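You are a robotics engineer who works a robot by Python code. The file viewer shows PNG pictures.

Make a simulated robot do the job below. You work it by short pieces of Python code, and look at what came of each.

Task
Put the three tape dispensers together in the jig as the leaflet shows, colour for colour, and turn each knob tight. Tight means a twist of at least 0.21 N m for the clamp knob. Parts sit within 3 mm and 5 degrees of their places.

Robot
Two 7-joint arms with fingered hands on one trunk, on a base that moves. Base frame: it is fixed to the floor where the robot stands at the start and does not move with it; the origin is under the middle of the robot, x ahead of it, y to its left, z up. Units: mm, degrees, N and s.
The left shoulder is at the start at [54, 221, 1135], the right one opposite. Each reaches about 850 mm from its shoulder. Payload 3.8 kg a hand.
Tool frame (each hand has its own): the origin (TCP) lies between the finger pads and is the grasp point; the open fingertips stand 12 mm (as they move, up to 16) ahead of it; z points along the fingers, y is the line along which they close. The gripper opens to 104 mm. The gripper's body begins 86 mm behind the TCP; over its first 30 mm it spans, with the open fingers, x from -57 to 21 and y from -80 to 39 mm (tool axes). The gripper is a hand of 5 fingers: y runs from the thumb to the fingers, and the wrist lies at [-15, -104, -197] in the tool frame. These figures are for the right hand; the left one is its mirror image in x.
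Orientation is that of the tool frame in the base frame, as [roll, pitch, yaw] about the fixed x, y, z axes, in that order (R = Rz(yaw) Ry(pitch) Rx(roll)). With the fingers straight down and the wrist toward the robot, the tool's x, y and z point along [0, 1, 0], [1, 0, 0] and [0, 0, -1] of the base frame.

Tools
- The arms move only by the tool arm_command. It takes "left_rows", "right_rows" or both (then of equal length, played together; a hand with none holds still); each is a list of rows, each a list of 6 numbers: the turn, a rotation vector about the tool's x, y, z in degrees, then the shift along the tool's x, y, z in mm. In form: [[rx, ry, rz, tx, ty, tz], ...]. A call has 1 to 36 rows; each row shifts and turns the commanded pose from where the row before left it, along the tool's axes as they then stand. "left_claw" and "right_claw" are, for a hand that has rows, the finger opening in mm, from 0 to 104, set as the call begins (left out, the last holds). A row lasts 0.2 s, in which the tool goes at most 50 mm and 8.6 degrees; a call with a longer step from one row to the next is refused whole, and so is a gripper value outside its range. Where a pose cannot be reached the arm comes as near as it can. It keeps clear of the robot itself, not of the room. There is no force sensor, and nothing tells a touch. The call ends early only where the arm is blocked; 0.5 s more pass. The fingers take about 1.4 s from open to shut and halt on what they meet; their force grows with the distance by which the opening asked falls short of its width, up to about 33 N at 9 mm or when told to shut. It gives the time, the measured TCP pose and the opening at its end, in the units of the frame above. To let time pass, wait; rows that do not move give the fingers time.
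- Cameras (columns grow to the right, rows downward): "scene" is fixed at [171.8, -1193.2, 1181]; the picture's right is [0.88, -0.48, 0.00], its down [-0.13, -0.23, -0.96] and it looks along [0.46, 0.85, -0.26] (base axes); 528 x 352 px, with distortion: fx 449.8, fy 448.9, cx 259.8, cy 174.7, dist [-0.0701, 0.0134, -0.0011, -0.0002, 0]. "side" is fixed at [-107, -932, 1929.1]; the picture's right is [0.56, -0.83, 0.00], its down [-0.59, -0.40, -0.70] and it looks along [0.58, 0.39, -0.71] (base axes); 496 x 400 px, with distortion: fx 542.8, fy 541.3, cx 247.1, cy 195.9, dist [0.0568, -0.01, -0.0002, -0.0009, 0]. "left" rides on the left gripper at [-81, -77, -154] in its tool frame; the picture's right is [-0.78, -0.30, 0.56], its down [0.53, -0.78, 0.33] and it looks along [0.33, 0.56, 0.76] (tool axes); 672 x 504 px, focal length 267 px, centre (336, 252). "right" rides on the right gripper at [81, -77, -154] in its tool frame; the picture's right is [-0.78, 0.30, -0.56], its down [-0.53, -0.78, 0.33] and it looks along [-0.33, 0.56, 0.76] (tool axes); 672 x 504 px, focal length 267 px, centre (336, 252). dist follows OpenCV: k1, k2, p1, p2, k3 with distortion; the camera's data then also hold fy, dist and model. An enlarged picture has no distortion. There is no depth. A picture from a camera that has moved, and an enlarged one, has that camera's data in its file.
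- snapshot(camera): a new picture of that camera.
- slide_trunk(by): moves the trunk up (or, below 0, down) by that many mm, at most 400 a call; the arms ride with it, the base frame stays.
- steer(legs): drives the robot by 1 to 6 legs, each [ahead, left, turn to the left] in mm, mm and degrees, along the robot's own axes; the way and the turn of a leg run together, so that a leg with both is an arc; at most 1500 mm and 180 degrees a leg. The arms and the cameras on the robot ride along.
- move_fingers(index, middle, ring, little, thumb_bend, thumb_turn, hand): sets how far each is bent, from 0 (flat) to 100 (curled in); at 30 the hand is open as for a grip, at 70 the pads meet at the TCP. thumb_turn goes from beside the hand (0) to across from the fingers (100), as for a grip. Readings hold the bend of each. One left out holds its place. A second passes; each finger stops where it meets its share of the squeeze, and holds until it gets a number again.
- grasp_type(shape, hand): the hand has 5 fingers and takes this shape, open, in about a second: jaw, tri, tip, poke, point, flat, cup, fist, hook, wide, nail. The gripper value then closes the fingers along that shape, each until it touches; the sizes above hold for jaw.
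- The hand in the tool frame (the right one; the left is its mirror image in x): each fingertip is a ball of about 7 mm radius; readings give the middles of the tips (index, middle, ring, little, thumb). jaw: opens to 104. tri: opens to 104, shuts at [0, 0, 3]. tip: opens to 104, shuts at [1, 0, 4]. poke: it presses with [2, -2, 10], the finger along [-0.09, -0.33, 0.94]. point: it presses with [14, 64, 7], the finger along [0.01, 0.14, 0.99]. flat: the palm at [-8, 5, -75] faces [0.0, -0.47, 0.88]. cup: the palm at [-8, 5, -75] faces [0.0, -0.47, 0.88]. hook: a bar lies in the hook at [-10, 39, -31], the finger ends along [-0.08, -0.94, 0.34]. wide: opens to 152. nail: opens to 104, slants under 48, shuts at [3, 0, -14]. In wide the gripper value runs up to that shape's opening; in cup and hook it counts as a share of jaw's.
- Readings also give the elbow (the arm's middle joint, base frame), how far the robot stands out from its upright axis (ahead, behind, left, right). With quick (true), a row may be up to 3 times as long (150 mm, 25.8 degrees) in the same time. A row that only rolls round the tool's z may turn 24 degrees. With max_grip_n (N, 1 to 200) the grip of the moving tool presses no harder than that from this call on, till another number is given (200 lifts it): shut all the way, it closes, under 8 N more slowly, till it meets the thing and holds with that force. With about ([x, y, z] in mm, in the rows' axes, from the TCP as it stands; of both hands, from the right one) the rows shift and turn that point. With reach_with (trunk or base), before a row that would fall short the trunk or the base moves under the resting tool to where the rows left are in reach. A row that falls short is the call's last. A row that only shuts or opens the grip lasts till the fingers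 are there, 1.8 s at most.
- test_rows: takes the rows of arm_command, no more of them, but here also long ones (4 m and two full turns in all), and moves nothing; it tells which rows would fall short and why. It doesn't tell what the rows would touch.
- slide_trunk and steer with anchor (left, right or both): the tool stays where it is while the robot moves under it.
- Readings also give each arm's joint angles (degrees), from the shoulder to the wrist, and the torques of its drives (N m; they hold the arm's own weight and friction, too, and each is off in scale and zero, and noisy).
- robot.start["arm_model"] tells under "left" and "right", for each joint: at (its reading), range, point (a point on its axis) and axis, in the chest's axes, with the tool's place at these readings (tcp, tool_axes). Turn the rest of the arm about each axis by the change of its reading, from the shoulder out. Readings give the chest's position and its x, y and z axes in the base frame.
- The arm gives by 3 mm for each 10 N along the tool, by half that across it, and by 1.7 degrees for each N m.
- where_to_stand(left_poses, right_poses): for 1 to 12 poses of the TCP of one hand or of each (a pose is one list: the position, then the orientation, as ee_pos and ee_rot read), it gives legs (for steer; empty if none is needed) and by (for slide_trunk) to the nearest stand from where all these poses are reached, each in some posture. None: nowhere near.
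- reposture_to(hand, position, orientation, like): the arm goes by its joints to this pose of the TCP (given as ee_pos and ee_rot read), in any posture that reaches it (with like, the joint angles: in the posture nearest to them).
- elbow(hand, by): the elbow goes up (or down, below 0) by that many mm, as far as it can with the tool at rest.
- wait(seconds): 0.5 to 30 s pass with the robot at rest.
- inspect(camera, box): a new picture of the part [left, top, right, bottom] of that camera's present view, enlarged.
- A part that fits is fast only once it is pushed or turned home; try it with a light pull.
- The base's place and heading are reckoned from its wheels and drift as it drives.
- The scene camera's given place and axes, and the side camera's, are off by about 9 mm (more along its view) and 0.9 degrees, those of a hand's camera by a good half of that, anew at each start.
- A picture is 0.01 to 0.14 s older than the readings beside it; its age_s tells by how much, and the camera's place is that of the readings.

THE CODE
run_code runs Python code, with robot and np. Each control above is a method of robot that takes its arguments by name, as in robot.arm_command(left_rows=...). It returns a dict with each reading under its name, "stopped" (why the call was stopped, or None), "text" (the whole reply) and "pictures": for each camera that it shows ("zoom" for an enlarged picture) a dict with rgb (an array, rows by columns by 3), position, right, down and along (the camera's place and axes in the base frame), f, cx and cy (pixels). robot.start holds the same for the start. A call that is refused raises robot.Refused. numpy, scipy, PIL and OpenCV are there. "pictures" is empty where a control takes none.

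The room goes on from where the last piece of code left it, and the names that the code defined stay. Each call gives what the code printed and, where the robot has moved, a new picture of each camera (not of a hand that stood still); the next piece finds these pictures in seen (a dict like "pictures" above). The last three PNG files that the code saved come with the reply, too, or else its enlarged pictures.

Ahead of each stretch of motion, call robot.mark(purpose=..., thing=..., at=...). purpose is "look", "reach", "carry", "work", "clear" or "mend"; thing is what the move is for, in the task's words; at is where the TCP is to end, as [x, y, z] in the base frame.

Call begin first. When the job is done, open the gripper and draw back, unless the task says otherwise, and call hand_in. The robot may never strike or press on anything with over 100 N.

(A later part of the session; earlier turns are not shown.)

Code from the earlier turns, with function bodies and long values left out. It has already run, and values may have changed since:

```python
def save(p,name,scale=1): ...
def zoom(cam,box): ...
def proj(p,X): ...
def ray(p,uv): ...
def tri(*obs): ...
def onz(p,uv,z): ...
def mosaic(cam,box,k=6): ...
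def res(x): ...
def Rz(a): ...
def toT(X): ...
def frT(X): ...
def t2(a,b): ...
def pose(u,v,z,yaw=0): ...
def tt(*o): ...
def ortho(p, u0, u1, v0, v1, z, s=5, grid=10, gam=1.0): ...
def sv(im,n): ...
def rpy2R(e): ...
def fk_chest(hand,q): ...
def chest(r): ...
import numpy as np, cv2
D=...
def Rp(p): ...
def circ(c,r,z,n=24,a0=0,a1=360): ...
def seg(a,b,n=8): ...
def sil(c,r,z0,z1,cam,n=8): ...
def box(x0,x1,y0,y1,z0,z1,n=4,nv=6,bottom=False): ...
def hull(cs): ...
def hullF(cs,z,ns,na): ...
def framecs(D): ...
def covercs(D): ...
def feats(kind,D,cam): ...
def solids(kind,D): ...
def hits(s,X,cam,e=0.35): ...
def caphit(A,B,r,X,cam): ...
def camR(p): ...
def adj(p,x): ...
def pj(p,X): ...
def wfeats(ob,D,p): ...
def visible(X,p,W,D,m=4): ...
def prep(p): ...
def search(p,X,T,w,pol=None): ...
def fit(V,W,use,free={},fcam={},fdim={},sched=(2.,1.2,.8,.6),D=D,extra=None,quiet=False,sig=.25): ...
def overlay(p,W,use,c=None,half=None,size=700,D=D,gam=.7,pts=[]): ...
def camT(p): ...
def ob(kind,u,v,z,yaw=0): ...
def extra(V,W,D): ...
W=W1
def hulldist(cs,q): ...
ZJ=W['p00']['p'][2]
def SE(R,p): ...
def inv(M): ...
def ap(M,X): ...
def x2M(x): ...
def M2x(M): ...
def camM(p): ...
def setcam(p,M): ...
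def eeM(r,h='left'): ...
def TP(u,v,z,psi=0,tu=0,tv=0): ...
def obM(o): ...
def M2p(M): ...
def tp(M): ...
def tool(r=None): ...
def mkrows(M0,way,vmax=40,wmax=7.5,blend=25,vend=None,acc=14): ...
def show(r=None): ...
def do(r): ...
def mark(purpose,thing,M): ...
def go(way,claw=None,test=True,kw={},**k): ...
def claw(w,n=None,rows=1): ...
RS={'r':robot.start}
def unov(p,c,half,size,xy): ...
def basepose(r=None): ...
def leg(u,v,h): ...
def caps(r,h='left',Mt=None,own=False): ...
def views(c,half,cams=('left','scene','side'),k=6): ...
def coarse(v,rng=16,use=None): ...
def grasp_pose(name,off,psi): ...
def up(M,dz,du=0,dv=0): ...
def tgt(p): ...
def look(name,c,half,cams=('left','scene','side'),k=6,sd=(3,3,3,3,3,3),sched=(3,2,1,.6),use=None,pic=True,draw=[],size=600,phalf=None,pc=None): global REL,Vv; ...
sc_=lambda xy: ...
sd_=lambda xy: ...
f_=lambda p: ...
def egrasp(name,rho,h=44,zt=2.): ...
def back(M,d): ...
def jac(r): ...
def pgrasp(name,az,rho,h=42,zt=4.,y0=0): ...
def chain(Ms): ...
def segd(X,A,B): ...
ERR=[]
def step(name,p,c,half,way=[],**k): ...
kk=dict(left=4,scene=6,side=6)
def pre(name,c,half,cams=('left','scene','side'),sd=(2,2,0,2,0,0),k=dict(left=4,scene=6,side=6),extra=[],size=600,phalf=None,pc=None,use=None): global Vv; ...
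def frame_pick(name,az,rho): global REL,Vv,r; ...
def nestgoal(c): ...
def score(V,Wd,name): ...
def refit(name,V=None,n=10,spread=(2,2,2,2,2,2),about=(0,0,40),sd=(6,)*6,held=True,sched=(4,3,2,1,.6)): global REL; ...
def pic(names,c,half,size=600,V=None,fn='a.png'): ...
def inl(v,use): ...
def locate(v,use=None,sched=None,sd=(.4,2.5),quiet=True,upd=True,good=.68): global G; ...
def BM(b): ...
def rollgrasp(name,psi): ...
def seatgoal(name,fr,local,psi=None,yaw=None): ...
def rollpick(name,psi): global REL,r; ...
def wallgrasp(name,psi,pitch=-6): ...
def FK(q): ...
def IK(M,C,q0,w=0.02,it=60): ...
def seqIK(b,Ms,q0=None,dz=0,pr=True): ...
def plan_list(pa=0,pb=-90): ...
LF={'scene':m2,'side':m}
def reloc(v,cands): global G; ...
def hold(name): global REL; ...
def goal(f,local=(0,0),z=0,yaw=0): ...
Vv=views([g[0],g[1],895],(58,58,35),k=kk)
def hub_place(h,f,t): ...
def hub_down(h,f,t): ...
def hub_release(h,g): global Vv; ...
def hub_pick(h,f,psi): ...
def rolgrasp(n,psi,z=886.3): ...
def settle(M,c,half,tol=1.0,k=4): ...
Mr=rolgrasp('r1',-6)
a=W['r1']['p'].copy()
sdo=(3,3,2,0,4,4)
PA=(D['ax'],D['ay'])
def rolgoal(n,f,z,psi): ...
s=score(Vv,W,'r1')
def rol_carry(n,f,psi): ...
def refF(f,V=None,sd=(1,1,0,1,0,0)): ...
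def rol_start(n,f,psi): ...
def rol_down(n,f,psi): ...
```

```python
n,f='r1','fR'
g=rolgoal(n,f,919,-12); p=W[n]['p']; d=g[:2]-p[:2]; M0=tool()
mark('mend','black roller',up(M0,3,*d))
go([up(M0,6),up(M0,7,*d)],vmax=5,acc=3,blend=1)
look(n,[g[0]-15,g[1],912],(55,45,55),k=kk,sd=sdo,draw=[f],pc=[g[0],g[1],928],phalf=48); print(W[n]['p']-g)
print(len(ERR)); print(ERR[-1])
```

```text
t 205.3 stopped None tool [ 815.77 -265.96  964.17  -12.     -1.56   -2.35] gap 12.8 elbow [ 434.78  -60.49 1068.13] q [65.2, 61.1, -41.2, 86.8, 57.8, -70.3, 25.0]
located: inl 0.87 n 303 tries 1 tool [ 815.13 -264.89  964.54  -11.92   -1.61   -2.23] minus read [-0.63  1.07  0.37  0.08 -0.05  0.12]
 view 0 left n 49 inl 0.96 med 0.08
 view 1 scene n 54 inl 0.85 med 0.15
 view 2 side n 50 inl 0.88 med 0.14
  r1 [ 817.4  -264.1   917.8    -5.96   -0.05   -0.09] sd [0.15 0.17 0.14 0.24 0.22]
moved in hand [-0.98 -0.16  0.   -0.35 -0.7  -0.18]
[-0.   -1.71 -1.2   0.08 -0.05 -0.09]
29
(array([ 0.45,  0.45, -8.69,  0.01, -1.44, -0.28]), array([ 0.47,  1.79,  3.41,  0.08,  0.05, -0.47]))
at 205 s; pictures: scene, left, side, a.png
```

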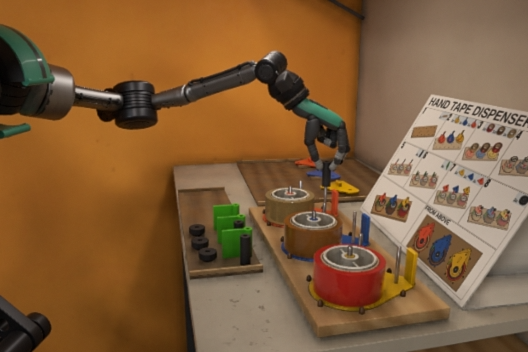

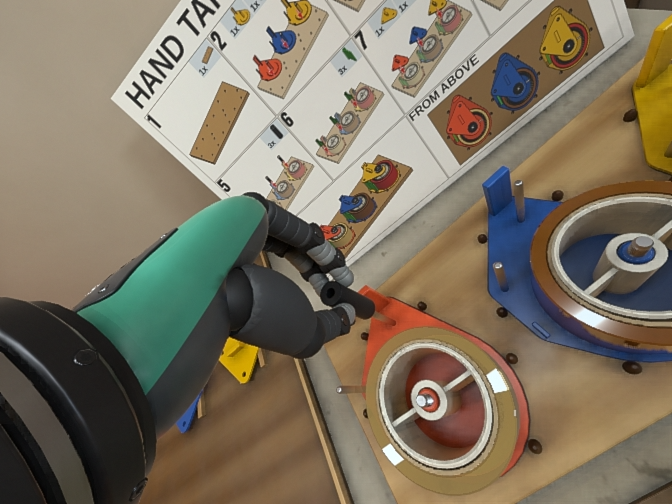

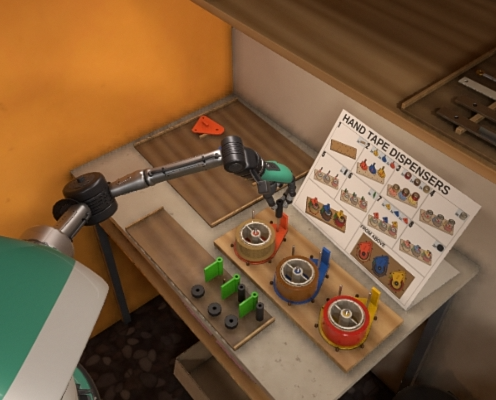

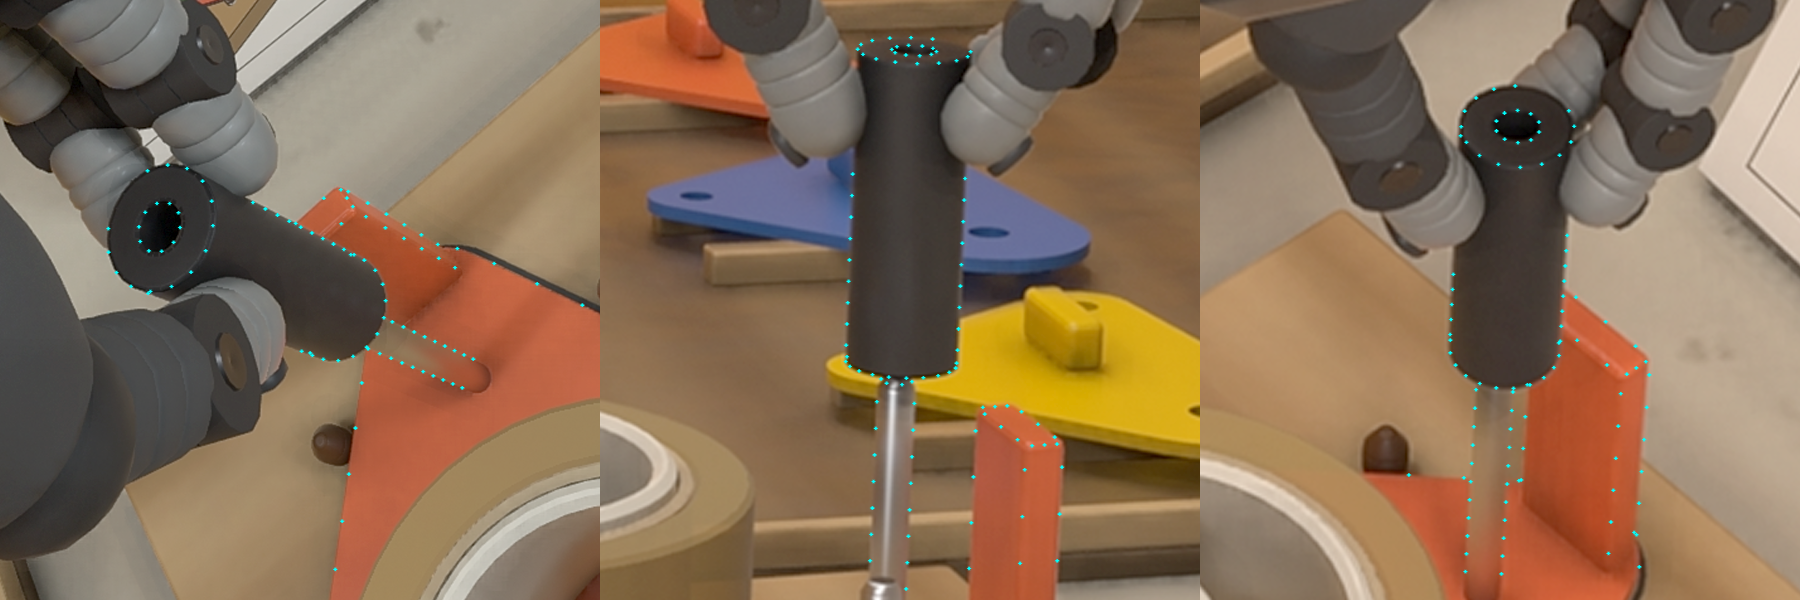

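```python
def fine(n,gxy,ztop,view,tol=.45,tries=3,draw=[],sd=None,clear=1.3,**lk):
    """translate only: bring the held part's origin over gxy, just above ztop"""
    for i in range(tries+1):
        p=W[n]['p']; d=np.array(gxy)-p[:2]; print('  gap %.2f off'%(p[2]-ztop),d,'tilt',p[4:])
        if (np.linalg.norm(d)<tol and p[2]-ztop<clear+1.6): return True
        if i==tries: return False
        dz=min(0,ztop+clear-p[2]); dz=dz if (np.linalg.norm(d)<1.0 or i) else max(dz*.7,dz+.8 if dz<-.8 else 0)
        go([up(tool(),dz,*d)],vmax=5,acc=3)
        look(n,*view,k=kk,sd=sd or sdo,draw=draw,**lk)
def rol_start(n,f):
    refF(f); g=goal(f,PA,0); view=([g[0]-15,g[1],912],(55,45,55)); lk=dict(pc=[g[0],g[1],928],phalf=48)
    assert fine(n,g[:2],ZJ+D['pin_h']+.3,view,draw=[f],**lk)
    p=W[n]['p']; d=g[:2]-p[:2]; t0=RS['r']['left_joint torques'][0]
    go([up(tool(),911-p[2],*(d*.5))],vmax=3,acc=2)
    look(n,*view,k=kk,sd=sdo,draw=[f],**lk)
    p=W[n]['p']; ok=np.linalg.norm(p[:2]-g[:2])<1.3 and p[2]<913 and np.hypot(*p[4:])<4 and score(Vv,W,n)>.5
    print('ok',ok,p-g,'dtorque',RS['r']['left_joint torques'][0]-t0,score(Vv,W,n)); return ok
if rol_start('r1','fR'): rol_down('r1','fR',-12)
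```

```text
view 0 left n 103 inl 0.85 med 0.09
 view 1 scene n 86 inl 0.83 med 0.15
 view 2 side n 96 inl 0.77 med 0.13
  fR [ 741.26 -262.93  853.21    0.41    0.      0.  ] sd [0.07 0.11 0.08]
  gap 2.95 off [-0.01  1.72] tilt [-0.05 -0.09]
t 205.9 stopped None tool [ 813.88 -261.61  964.95  -11.92   -1.61   -2.23] gap 12.8 elbow [ 433.7   -60.28 1071.05] q [64.9, 61.5, -41.1, 87.1, 58.1, -70.1, 25.0]
located: inl 0.87 n 304 tries 1 tool [ 813.66 -263.24  964.89  -11.9    -1.67   -2.24] minus read [-0.21 -1.63 -0.07  0.02 -0.07 -0.01]
 view 0 left n 49 inl 0.96 med 0.10
 view 1 scene n 54 inl 0.93 med 0.13
 view 2 side n 51 inl 0.92 med 0.11
  r1 [ 815.92 -262.54  918.23   -5.94   -0.23   -0.06] sd [0.15 0.17 0.13 0.25 0.22]
moved in hand [-0.12  0.03  0.   -0.02 -0.05  0.09]
  gap 3.38 off [1.47 0.16] tilt [-0.23 -0.06]
t 206.5 stopped None tool [ 814.96 -263.38  963.49  -11.9    -1.67   -2.24] gap 12.8 elbow [ 435.9   -62.35 1066.68] q [64.9, 61.3, -41.1, 86.7, 58.0, -69.9, 24.8]
located: inl 0.86 n 299 tries 1 tool [ 815.38 -262.9   963.06  -11.91   -1.66   -2.21] minus read [ 0.43  0.49 -0.43 -0.01  0.01  0.03]
 view 0 left n 48 inl 0.96 med 0.11
 view 1 scene n 53 inl 0.91 med 0.14
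 view 2 side n 50 inl 0.92 med 0.12
  r1 [ 817.65 -262.15  916.31   -5.95   -0.21   -0.01] sd [0.15 0.17 0.14 0.25 0.22]
moved in hand [ 0.01  0.02  0.    0.04  0.05 -0.09]
  gap 1.47 off [-0.26 -0.23] tilt [-0.21 -0.01]
t 207.4 stopped None tool [ 815.17 -264.29  954.56  -11.91   -1.66   -2.21] gap 10.5 elbow [ 434.63  -61.71 1067.51] q [64.2, 61.2, -41.3, 86.4, 57.7, -69.2, 24.9]
located: inl 0.86 n 283 tries 1 tool [ 816.34 -263.09  956.98  -11.92   -1.65   -2.21] minus read [ 1.17  1.21  2.42 -0.01  0.01 -0.01]
 view 0 left n 48 inl 0.96 med 0.07
 view 1 scene n 53 inl 0.92 med 0.14
 view 2 side n 50 inl 0.92 med 0.13
  r1 [ 817.78 -263.05  909.7    -5.96   -0.98    1.24] sd [0.15 0.17 0.13 0.25 0.22]
moved in hand [-0.91  1.17  0.   -0.75 -0.81 -0.53]
ok True [  0.39  -0.67 909.7   -6.37  -0.98   1.24] dtorque 0.40000000000000036 0.7813379657779863
t 209.1 stopped None tool [ 815.18 -263.96  919.97  -11.84   -0.95   -3.28] gap 12.3 elbow [ 428.69  -54.79 1065.44] q [60.4, 62.5, -44.0, 88.0, 55.2, -63.2, 27.8]
located: inl 0.85 n 251 tries 1 tool [ 814.26 -263.89  918.58  -11.84   -0.9    -3.25] minus read [-0.92  0.07 -1.4   0.    0.05  0.03]
 view 0 left n 46 inl 0.98 med 0.11
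 view 1 scene n 50 inl 0.96 med 0.09
 view 2 side n 49 inl 0.92 med 0.11
  r1 [ 818.14 -262.35  871.51   -5.85    0.98   -1.53] sd [0.14 0.16 0.15 0.23 0.23]
moved in hand [ 1.38 -1.6  -0.    1.48  1.04  0.18]
arm: asked [ -1.42  -0.13 -39.52  -0.11   0.97  -1.24] error [-0.66 -0.68  1.13  0.2  -0.22  0.2 ]
part error [ 0.75  0.03  1.28  0.19  0.98 -1.53]
torques [11.64, 6.21, 8.98, 1.86, -0.2, 0.71, -0.14]
[[-7.4, 11.7, 4.0], [9.5, 12.9, 2.5], [24.4, -3.6, -66.3], [37.0, -5.4, -70.6], [-0.3, -13.0, 2.9]] 0.834159942393908
at 209 s; pictures: scene, left, side, a.png
```

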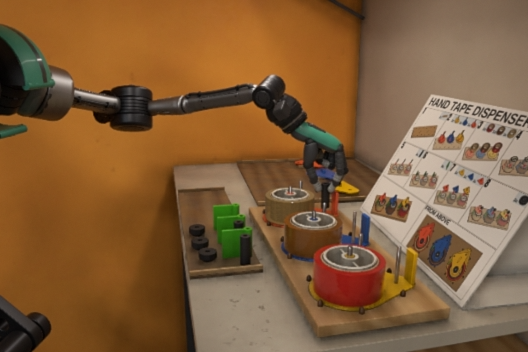

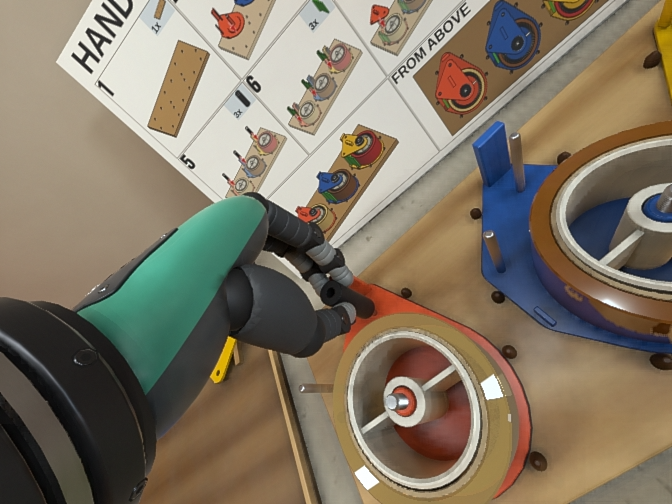

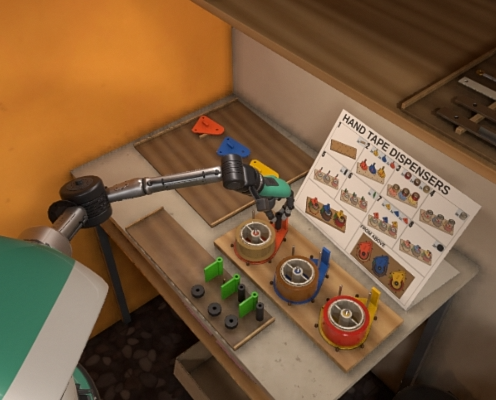

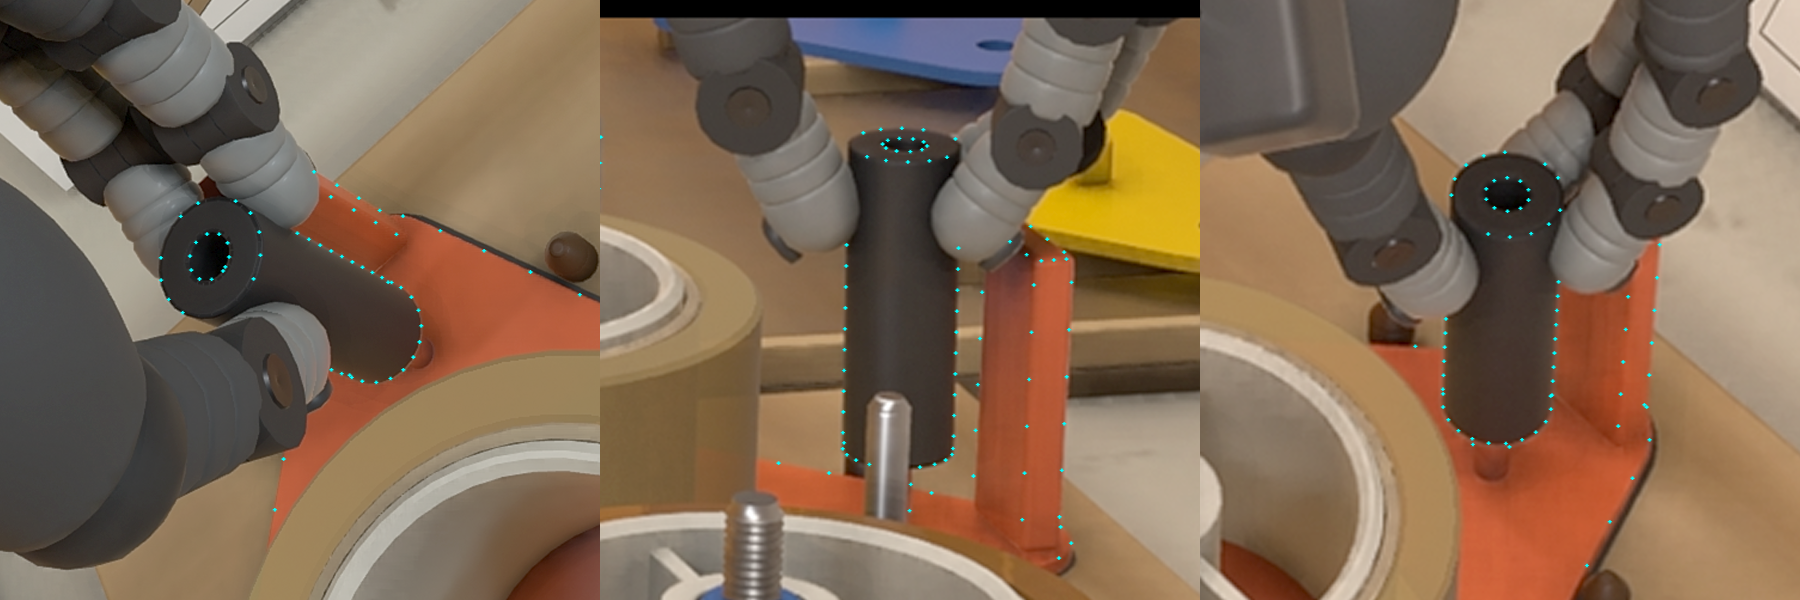

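```python
def rol_release(n,f):
    global Vv
    M0=tool(); mark('clear','black roller',up(M0,40))
    claw(26)
    g=goal(f,PA,856.3); W[n]['p']=g.copy()
    Vv=views([g[0]-15,g[1],885],(55,45,35),k=kk)
    V2,W2,_=fit(Vv,W,[n,f],free={n:(1,1,3,0,1,1),f:(1,1,0,1,0,0)},fcam={0:(.1,.1,.1,1,1,1)},sched=(3,2,1,.6)); W[n]=W2[n]; W[f]=W2[f]; s=score(V2,W,n); print(s)
    pic([n],[g[0],g[1],890],45,V=V2,fn='b.png')
    assert abs(W[n]['p'][2]-856.3)<1.5 and s>.45
    return M0
def rol_reach(n,M0,psi=-6):
    Mr=rolgrasp(n,psi); mark('reach','black roller',Mr)
    go([up(M0,42),up(Mr,62,12,0),up(Mr,19)],claw=32,vmax=45,blend=18)
    a=W[n]['p']; pre(n,[a[0],a[1],865],(60,60,35),sd=(2,2,0,0,0,0),pc=[a[0],a[1],878],phalf=45)
def rol_grip(n,psi=-6):
    Mr=rolgrasp(n,psi); a=W[n]['p'].copy()
    go([up(Mr,11),Mr],vmax=10,acc=5,blend=3)
    settle(Mr,[a[0],a[1]-10,865],(70,90,35),tol=1.5)
    claw(8.5,6); hold(n)
    look(n,[a[0],a[1],865],(60,60,35),k=kk,sd=sdo,pc=[a[0],a[1],872],phalf=42); s=score(Vv,W,n); print(s,RS['r']['left_fingertips'])
    assert s>.55 and RS['r']['left_finger_gap']>9
M0=rol_release('r1','fR')
rol_reach('r2',M0)
rol_grip('r2')
```

```text
t 210.6 stopped None tool [ 814.17 -263.61  918.98  -11.74   -0.89   -3.26] gap 26.6 elbow [ 427.82  -54.87 1064.41] q [60.4, 62.5, -44.0, 88.0, 55.3, -63.2, 27.7]
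 view 0 left n 124 inl 0.90 med 0.09
 view 1 scene n 114 inl 0.80 med 0.14
 view 2 side n 140 inl 0.86 med 0.13
  r1 [ 817.51 -262.71  855.95    0.41    0.01   -0.03] sd [0.18 0.19 0.2  0.25 0.26]
  fR [ 741.29 -263.29  853.21    0.42    0.      0.  ] sd [0.09 0.12 0.1 ]
  cam 0 [ 0.01  0.03 -0.01  0.59  0.29  1.14] sd [0.09 0.09 0.09 0.34 0.34 0.33]
0.7568897338554293
t 213.0 stopped None tool [ 617.61 -354.67  904.44   -6.35   -0.01    0.01] gap 33.7 elbow [ 397.06  -23.56 1066.91] q [51.7, 70.3, -47.5, 131.2, 43.2, -82.8, 67.8]
located: inl 0.89 n 545 tries 1 tool [ 617.15 -355.49  904.25   -6.42   -0.12   -0.09] minus read [-0.46 -0.82 -0.18 -0.07 -0.12 -0.1 ]
 view 0 left n 66 inl 0.91 med 0.11
 view 1 scene n 33 inl 1.00 med 0.13
 view 2 side n 53 inl 0.94 med 0.10
  r2 [ 619.68 -355.06  838.08    0.      0.      0.  ] sd [0.08 0.09]
t 214.1 stopped None tool [ 618.39 -353.87  887.26   -5.92    0.08   -0.11] gap 33.7 elbow [ 396.29  -23.28 1062.27] q [49.7, 70.2, -48.6, 130.4, 40.6, -80.9, 68.8]
located: inl 0.88 n 713 tries 1 tool [ 618.69 -353.81  886.21   -5.92   -0.13   -0.04] minus read [ 0.3   0.06 -1.05 -0.   -0.21  0.07]
off [-0.74 -1.48  0.09]
t 214.6 stopped None tool [ 618.65 -356.21  885.52   -6.02   -0.13   -0.04] gap 33.7 elbow [ 397.81  -23.11 1056.88] q [49.8, 69.7, -48.7, 130.3, 40.3, -81.2, 68.9]
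located: inl 0.88 n 704 tries 1 tool [ 618.23 -355.29  885.82   -5.97   -0.14   -0.08] minus read [-0.42  0.92  0.3   0.06 -0.01 -0.04]
off [-0.28  0.01  0.48]
t 216.3 stopped None tool [ 618.17 -355.1   886.02   -5.97   -0.14   -0.08] gap 11.8 elbow [ 396.94  -22.38 1056.96] q [49.8, 69.7, -48.7, 130.3, 40.3, -81.2, 68.9]
located: inl 0.89 n 459 tries 1 tool [ 618.27 -355.57  885.83   -5.94   -0.16   -0.12] minus read [ 0.1  -0.47 -0.19  0.03 -0.01 -0.04]
 view 0 left n 46 inl 0.98 med 0.04
 view 1 scene n 22 inl 0.95 med 0.10
 view 2 side n 38 inl 0.84 med 0.12
  r2 [ 618.83 -354.83  838.43    0.03    0.9     1.45] sd [0.2  0.2  0.18 0.28 0.25]
moved in hand [ 0.91  1.49 -0.   -0.97  0.71  0.53]
0.7992146360097246 [[-8.5, 12.2, 3.8], [9.3, 11.8, 3.4], [25.4, -7.3, -59.5], [35.4, -6.8, -67.0], [-1.1, -12.9, 1.8]]
at 216 s; pictures: scene, left, side, b.png, a.png
```

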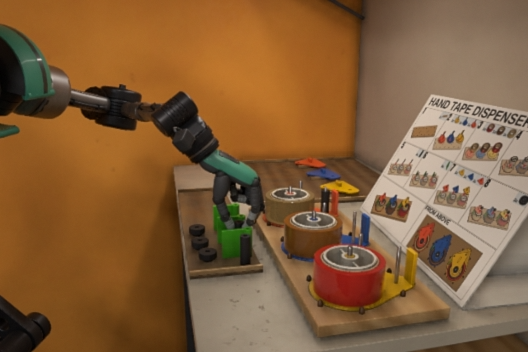

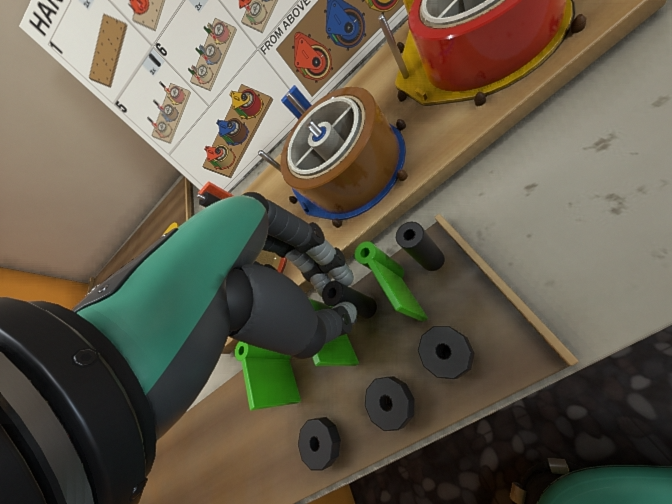

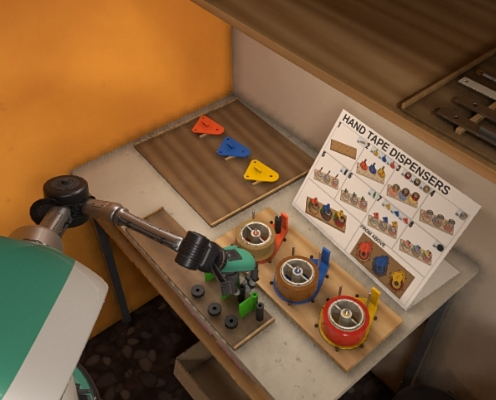

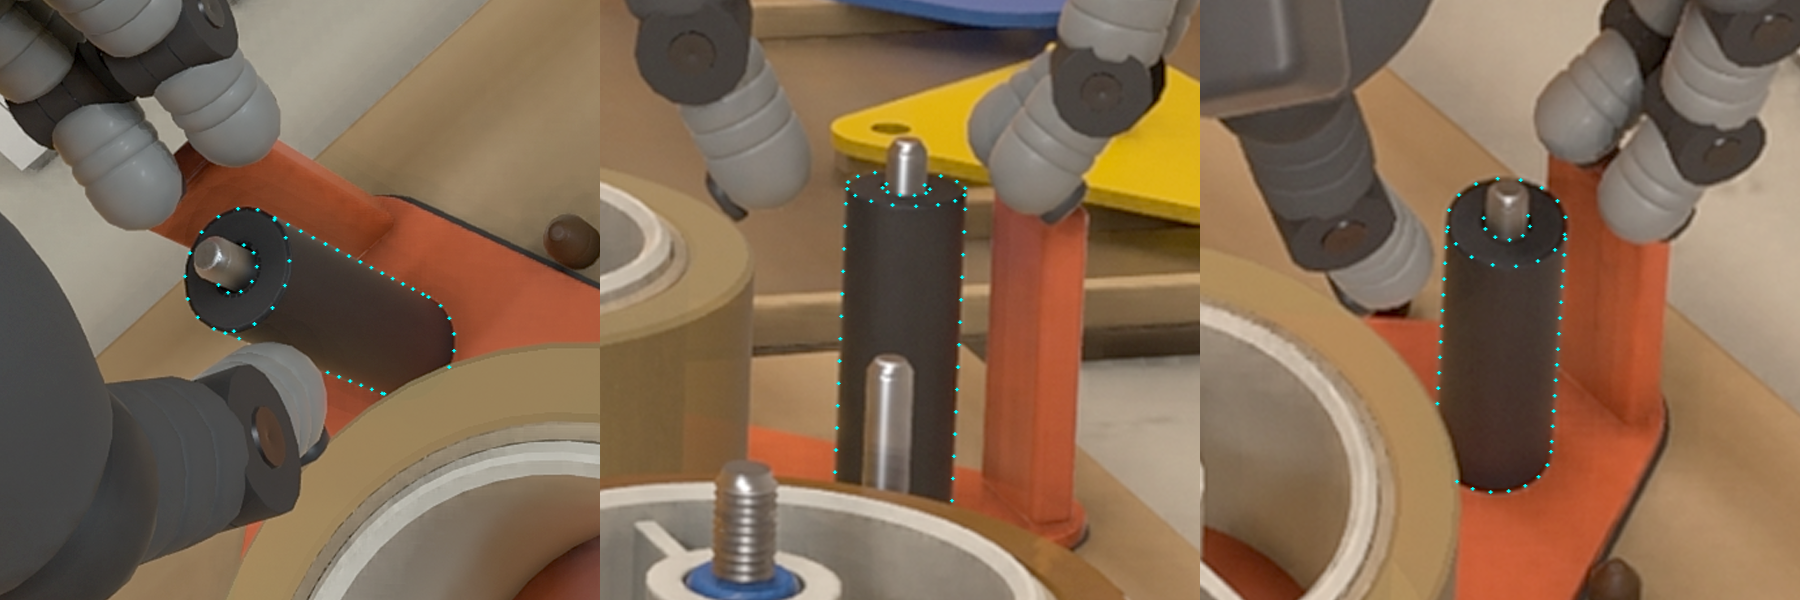

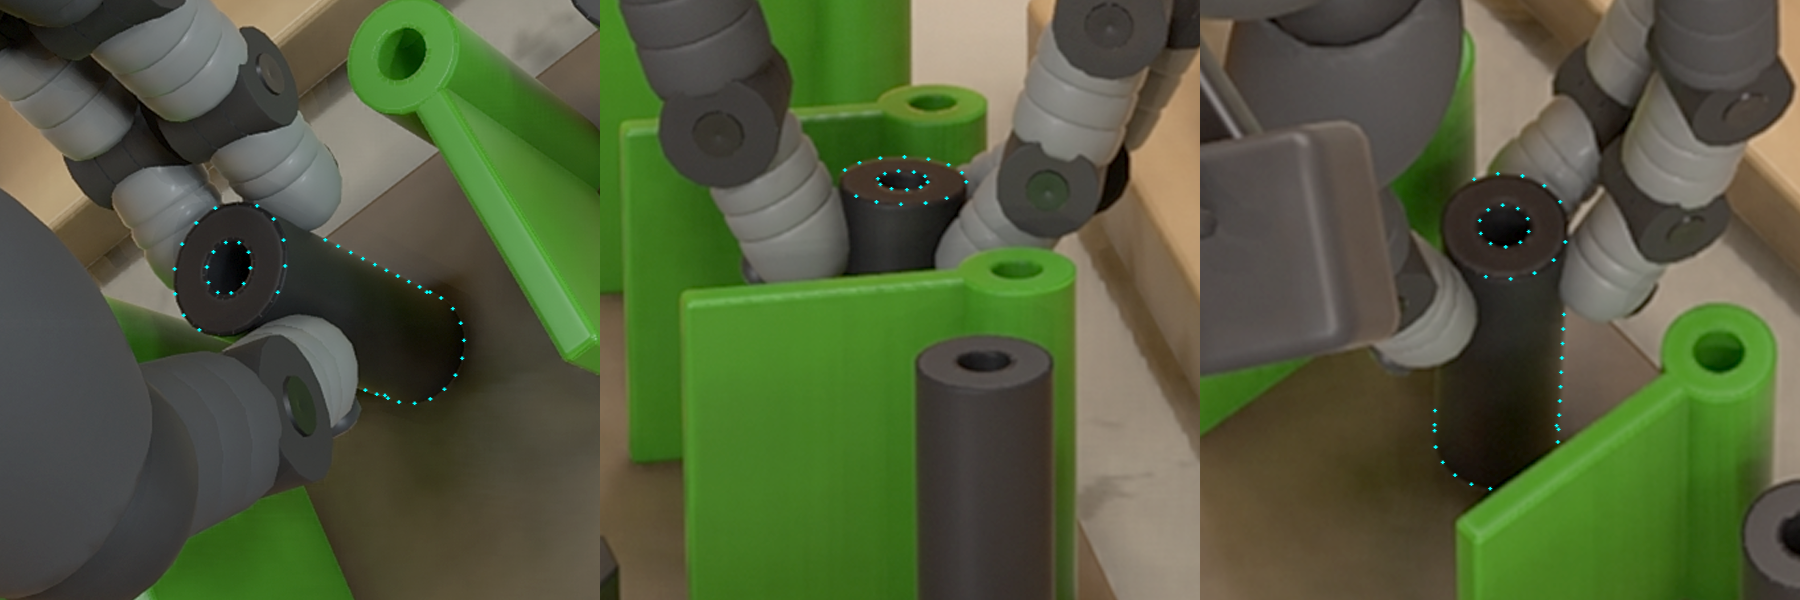

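```python
n,f='r2','fB'
mark('carry','black roller',tgt(rolgoal(n,f,870,-12)))
rol_carry(n,f,-12)
assert score(Vv,W,n)>.55 and np.hypot(*W[n]['p'][4:])<3.5
if rol_start(n,f): rol_down(n,f,-12)
```

```text
t 218.9 stopped None tool [ 816.43 -413.12  966.01  -11.82   -1.25   -1.43] gap 11.4 elbow [ 485.91 -158.01 1062.72] q [75.3, 40.5, -50.1, 79.8, 45.2, -77.5, 35.7]
located: inl 0.79 n 383 tries 1 tool [ 818.01 -413.37  967.82  -11.96   -1.11   -1.34] minus read [ 1.58 -0.25  1.81 -0.14  0.14  0.09]
 view 0 left n 49 inl 0.94 med 0.07
 view 1 scene n 54 inl 0.94 med 0.10
 view 2 side n 29 inl 0.97 med 0.06
  r2 [ 819.64 -414.2   919.74   -6.     -1.05    0.66] sd [0.15 0.16 0.13 0.25 0.24]
moved in hand [-1.2   0.43 -0.    0.04 -0.72 -0.69]
arm: asked [197.   -56.86  80.55  -6.07  -1.06  -1.33] error [ 2.75 -0.95  1.44  0.04  0.1   0.11]
part error [ 2.61 -1.58  0.74  0.04 -1.05  0.66]
torques [15.73, 2.3, 8.11, 2.81, -0.49, 0.63, -0.05]
[[-8.5, 12.2, 3.8], [9.3, 11.8, 3.4], [25.2, -5.4, -66.0], [36.7, -4.6, -71.2], [-1.1, -12.9, 1.8]] 0.854355756514034
 view 0 left n 107 inl 0.84 med 0.09
 view 1 scene n 93 inl 0.78 med 0.12
 view 2 side n 93 inl 0.78 med 0.12
  fB [ 740.61 -413.8   853.21    0.96    0.      0.  ] sd [0.07 0.11 0.08]
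  gap 4.89 off [-2.91  1.67] tilt [-1.05  0.66]
t 219.9 stopped None tool [ 814.57 -409.68  964.31  -11.86   -1.21   -1.32] gap 11.4 elbow [ 483.07 -149.41 1061.22] q [74.3, 41.5, -49.9, 81.5, 45.1, -77.4, 36.5]
located: inl 0.81 n 388 tries 1 tool [ 813.42 -410.63  962.82  -11.86   -1.17   -1.53] minus read [-1.15 -0.95 -1.5   0.01  0.03 -0.21]
 view 0 left n 49 inl 0.98 med 0.07
 view 1 scene n 53 inl 0.98 med 0.12
 view 2 side n 32 inl 0.97 med 0.06
  r2 [ 815.15 -411.65  915.14   -5.89   -1.15    0.34] sd [0.16 0.16 0.13 0.25 0.26]
moved in hand [-0.03 -0.13 -0.   -0.03 -0.15  0.39]
  gap 0.30 off [ 1.57 -0.88] tilt [-1.15  0.34]
t 220.5 stopped None tool [ 813.62 -413.17  963.62  -11.96   -1.17   -1.52] gap 11.4 elbow [ 485.65 -152.51 1059.6 ] q [74.4, 41.3, -49.9, 81.3, 45.1, -77.5, 36.5]
located: inl 0.84 n 369 tries 1 tool [ 813.61 -412.28  963.04  -11.92   -1.16   -1.48] minus read [-0.01  0.89 -0.58  0.03  0.02  0.04]
 view 0 left n 49 inl 0.98 med 0.08
 view 1 scene n 54 inl 0.98 med 0.13
 view 2 side n 30 inl 0.97 med 0.05
  r2 [ 815.28 -413.15  915.23   -5.95   -0.98    0.5 ] sd [0.16 0.17 0.14 0.25 0.25]
moved in hand [ 0.14  0.12  0.   -0.04  0.13 -0.13]
  gap 0.38 off [1.45 0.63] tilt [-0.98  0.5 ]
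t 221.1 stopped None tool [ 815.6  -411.6   963.35  -11.92   -1.06   -1.5 ] gap 11.5 elbow [ 483.83 -150.57 1060.15] q [74.6, 41.1, -49.9, 80.7, 45.1, -77.3, 36.1]
located: inl 0.83 n 375 tries 1 tool [ 815.09 -411.97  963.38  -11.95   -1.12   -1.49] minus read [-0.51 -0.37  0.03 -0.03 -0.06  0.01]
 view 0 left n 50 inl 0.94 med 0.07
 view 1 scene n 55 inl 0.96 med 0.11
 view 2 side n 31 inl 0.90 med 0.09
  r2 [ 816.38 -412.66  915.38   -5.98   -1.25    0.94] sd [0.16 0.17 0.13 0.25 0.25]
moved in hand [-0.35  0.42  0.   -0.4   0.12 -0.18]
  gap 0.53 off [0.34 0.14] tilt [-1.25  0.94]
t 221.9 stopped None tool [ 814.2  -413.17  958.47  -11.95   -1.22   -1.47] gap 11.5 elbow [ 485.74 -149.94 1059.07] q [74.2, 41.1, -50.0, 80.8, 44.9, -76.9, 36.3]
located: inl 0.84 n 361 tries 1 tool [ 815.44 -411.9   959.75  -11.89   -1.17   -1.53] minus read [ 1.24  1.27  1.28  0.05  0.05 -0.06]
 view 0 left n 50 inl 0.94 med 0.09
 view 1 scene n 56 inl 0.96 med 0.12
 view 2 side n 27 inl 0.96 med 0.07
  r2 [ 816.81 -412.61  912.03   -5.93   -1.17    0.68] sd [0.15 0.17 0.14 0.25 0.24]
moved in hand [ 0.15 -0.21 -0.    0.05  0.02  0.28]
ok True [  0.09  -0.08 912.03  -6.88  -1.17   0.68] dtorque -0.6099999999999994 0.8238025498964302
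t 223.8 stopped None tool [ 815.28 -411.05  917.35  -11.81    0.32   -2.25] gap 11.5 elbow [ 480.4  -148.88 1044.1 ] q [70.1, 41.1, -51.4, 81.2, 41.4, -73.1, 37.9]
located: inl 0.78 n 292 tries 1 tool [ 814.67 -412.41  917.01  -11.95    0.25   -2.23] minus read [-0.61 -1.36 -0.34 -0.14 -0.07  0.02]
 view 0 left n 51 inl 0.96 med 0.09
 view 1 scene n 56 inl 1.00 med 0.06
 view 2 side n 22 inl 0.86 med 0.18
  r2 [ 816.55 -412.08  869.25   -5.96    0.08    0.1 ] sd [0.15 0.17 0.14 0.25 0.25]
moved in hand [-0.18  0.1  -0.   -0.06 -0.15 -0.05]
arm: asked [ -0.65  -0.89 -42.27  -0.13   1.17  -0.68] error [-0.12  0.39 -0.47  0.07  0.25 -0.02]
part error [-0.18  0.45 -0.52  0.07  0.08  0.1 ]
torques [15.02, 1.67, 7.96, 2.58, -0.49, 0.63, -0.09]
[[-8.5, 12.2, 3.8], [9.3, 11.8, 3.4], [25.2, -5.4, -66.0], [36.7, -4.6, -71.2], [0.0, -14.0, 2.3]] 0.8362865725125781
at 224 s; pictures: scene, left, side, a.png
```

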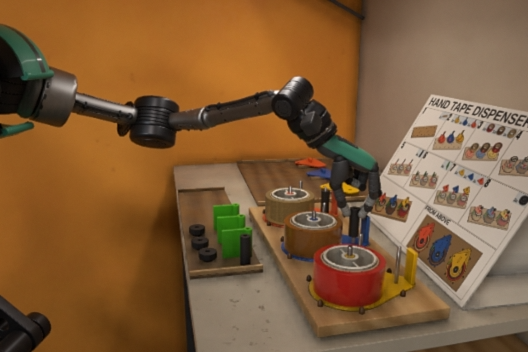

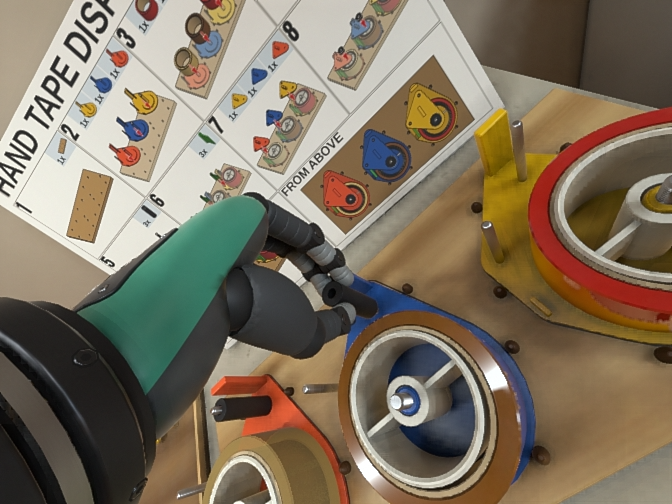

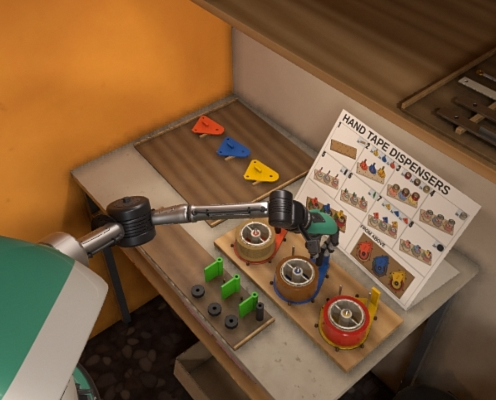

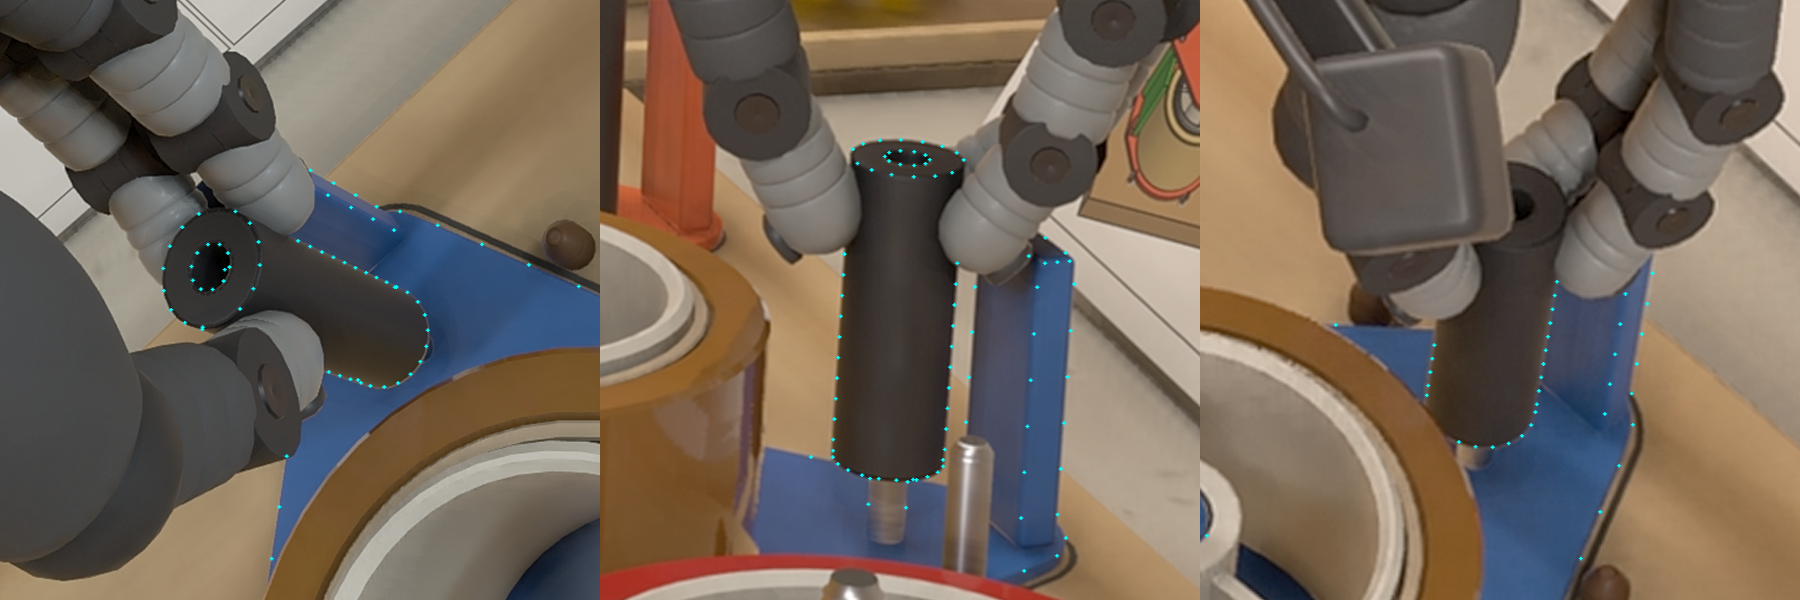

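```python
LF['left2']=mosaic('left',[290,45,490,240],6)
M0=rol_release('r2','fB')
rol_reach('r3',M0,-10)
rol_grip('r3',-10)
```

```text
t 225.3 stopped None tool [ 815.12 -412.9   917.62  -11.95    0.13   -2.31] gap 27.2 elbow [ 480.5  -149.26 1043.6 ] q [70.1, 41.1, -51.4, 81.3, 41.4, -73.2, 37.9]
 view 0 left n 131 inl 0.84 med 0.11
 view 1 scene n 114 inl 0.89 med 0.10
 view 2 side n 87 inl 0.74 med 0.18
  r2 [ 818.25 -412.57  856.11    0.96    0.02   -0.08] sd [0.19 0.19 0.18 0.26 0.27]
  fB [ 742.14 -413.82  853.21    0.82    0.      0.  ] sd [0.11 0.15 0.1 ]
  cam 0 [-0.05  0.    0.02 -0.02  0.72 -0.11] sd [0.08 0.09 0.09 0.35 0.34 0.33]
0.7436429593423051
t 227.6 stopped None tool [ 616.04 -417.49  903.54  -10.34    0.29   -0.08] gap 32.3 elbow [ 435.01  -75.71 1031.86] q [57.1, 56.6, -52.0, 126.5, 38.9, -89.4, 65.8]
located: inl 0.81 n 324 tries 1 tool [ 616.42 -418.    903.48  -10.35    0.13    0.36] minus read [ 0.37 -0.51 -0.05 -0.01 -0.16  0.44]
 view 0 left n 66 inl 0.92 med 0.07
 view 1 scene n 65 inl 0.86 med 0.13
 view 2 side n 60 inl 0.88 med 0.15
  r3 [ 619.74 -420.29  838.08    0.      0.      0.  ] sd [0.07 0.08]
t 228.7 stopped None tool [ 620.23 -420.7   888.38   -9.85    0.13    0.36] gap 32.3 elbow [ 434.19  -76.49 1026.46] q [55.7, 55.8, -53.2, 125.2, 36.5, -88.0, 66.5]
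located: inl 0.81 n 607 tries 1 tool [ 618.88 -420.44  888.77   -9.79    0.2     0.17] minus read [-1.35  0.26  0.4   0.06  0.07 -0.19]
off [-0.88  0.05 -2.47]
t 230.2 stopped None tool [ 618.81 -420.56  889.07   -9.79    0.2     0.17] gap 12.2 elbow [ 433.95  -73.86 1025.66] q [55.7, 55.9, -53.2, 125.3, 36.5, -88.0, 66.5]
located: inl 0.82 n 233 tries 1 tool [ 619.04 -420.54  887.4    -9.81    0.16    0.45] minus read [ 0.24  0.02 -1.67 -0.01 -0.04  0.28]
 view 0 left n 43 inl 1.00 med 0.07
 view 1 scene n 49 inl 0.92 med 0.19
 view 2 side n 36 inl 0.92 med 0.07
  r3 [ 619.75 -419.56  838.77   -0.01    1.46    1.53] sd [0.14 0.17 0.17 0.23 0.23]
moved in hand [1.5  1.24 0.   0.02 0.74 2.36]
0.7933042847383679 [[-8.2, 13.4, 4.3], [9.3, 11.7, 2.8], [24.6, -6.8, -59.2], [36.4, -7.0, -66.2], [-1.6, -13.1, 2.5]]
at 230 s; pictures: scene, left, side, b.png, a.png
```

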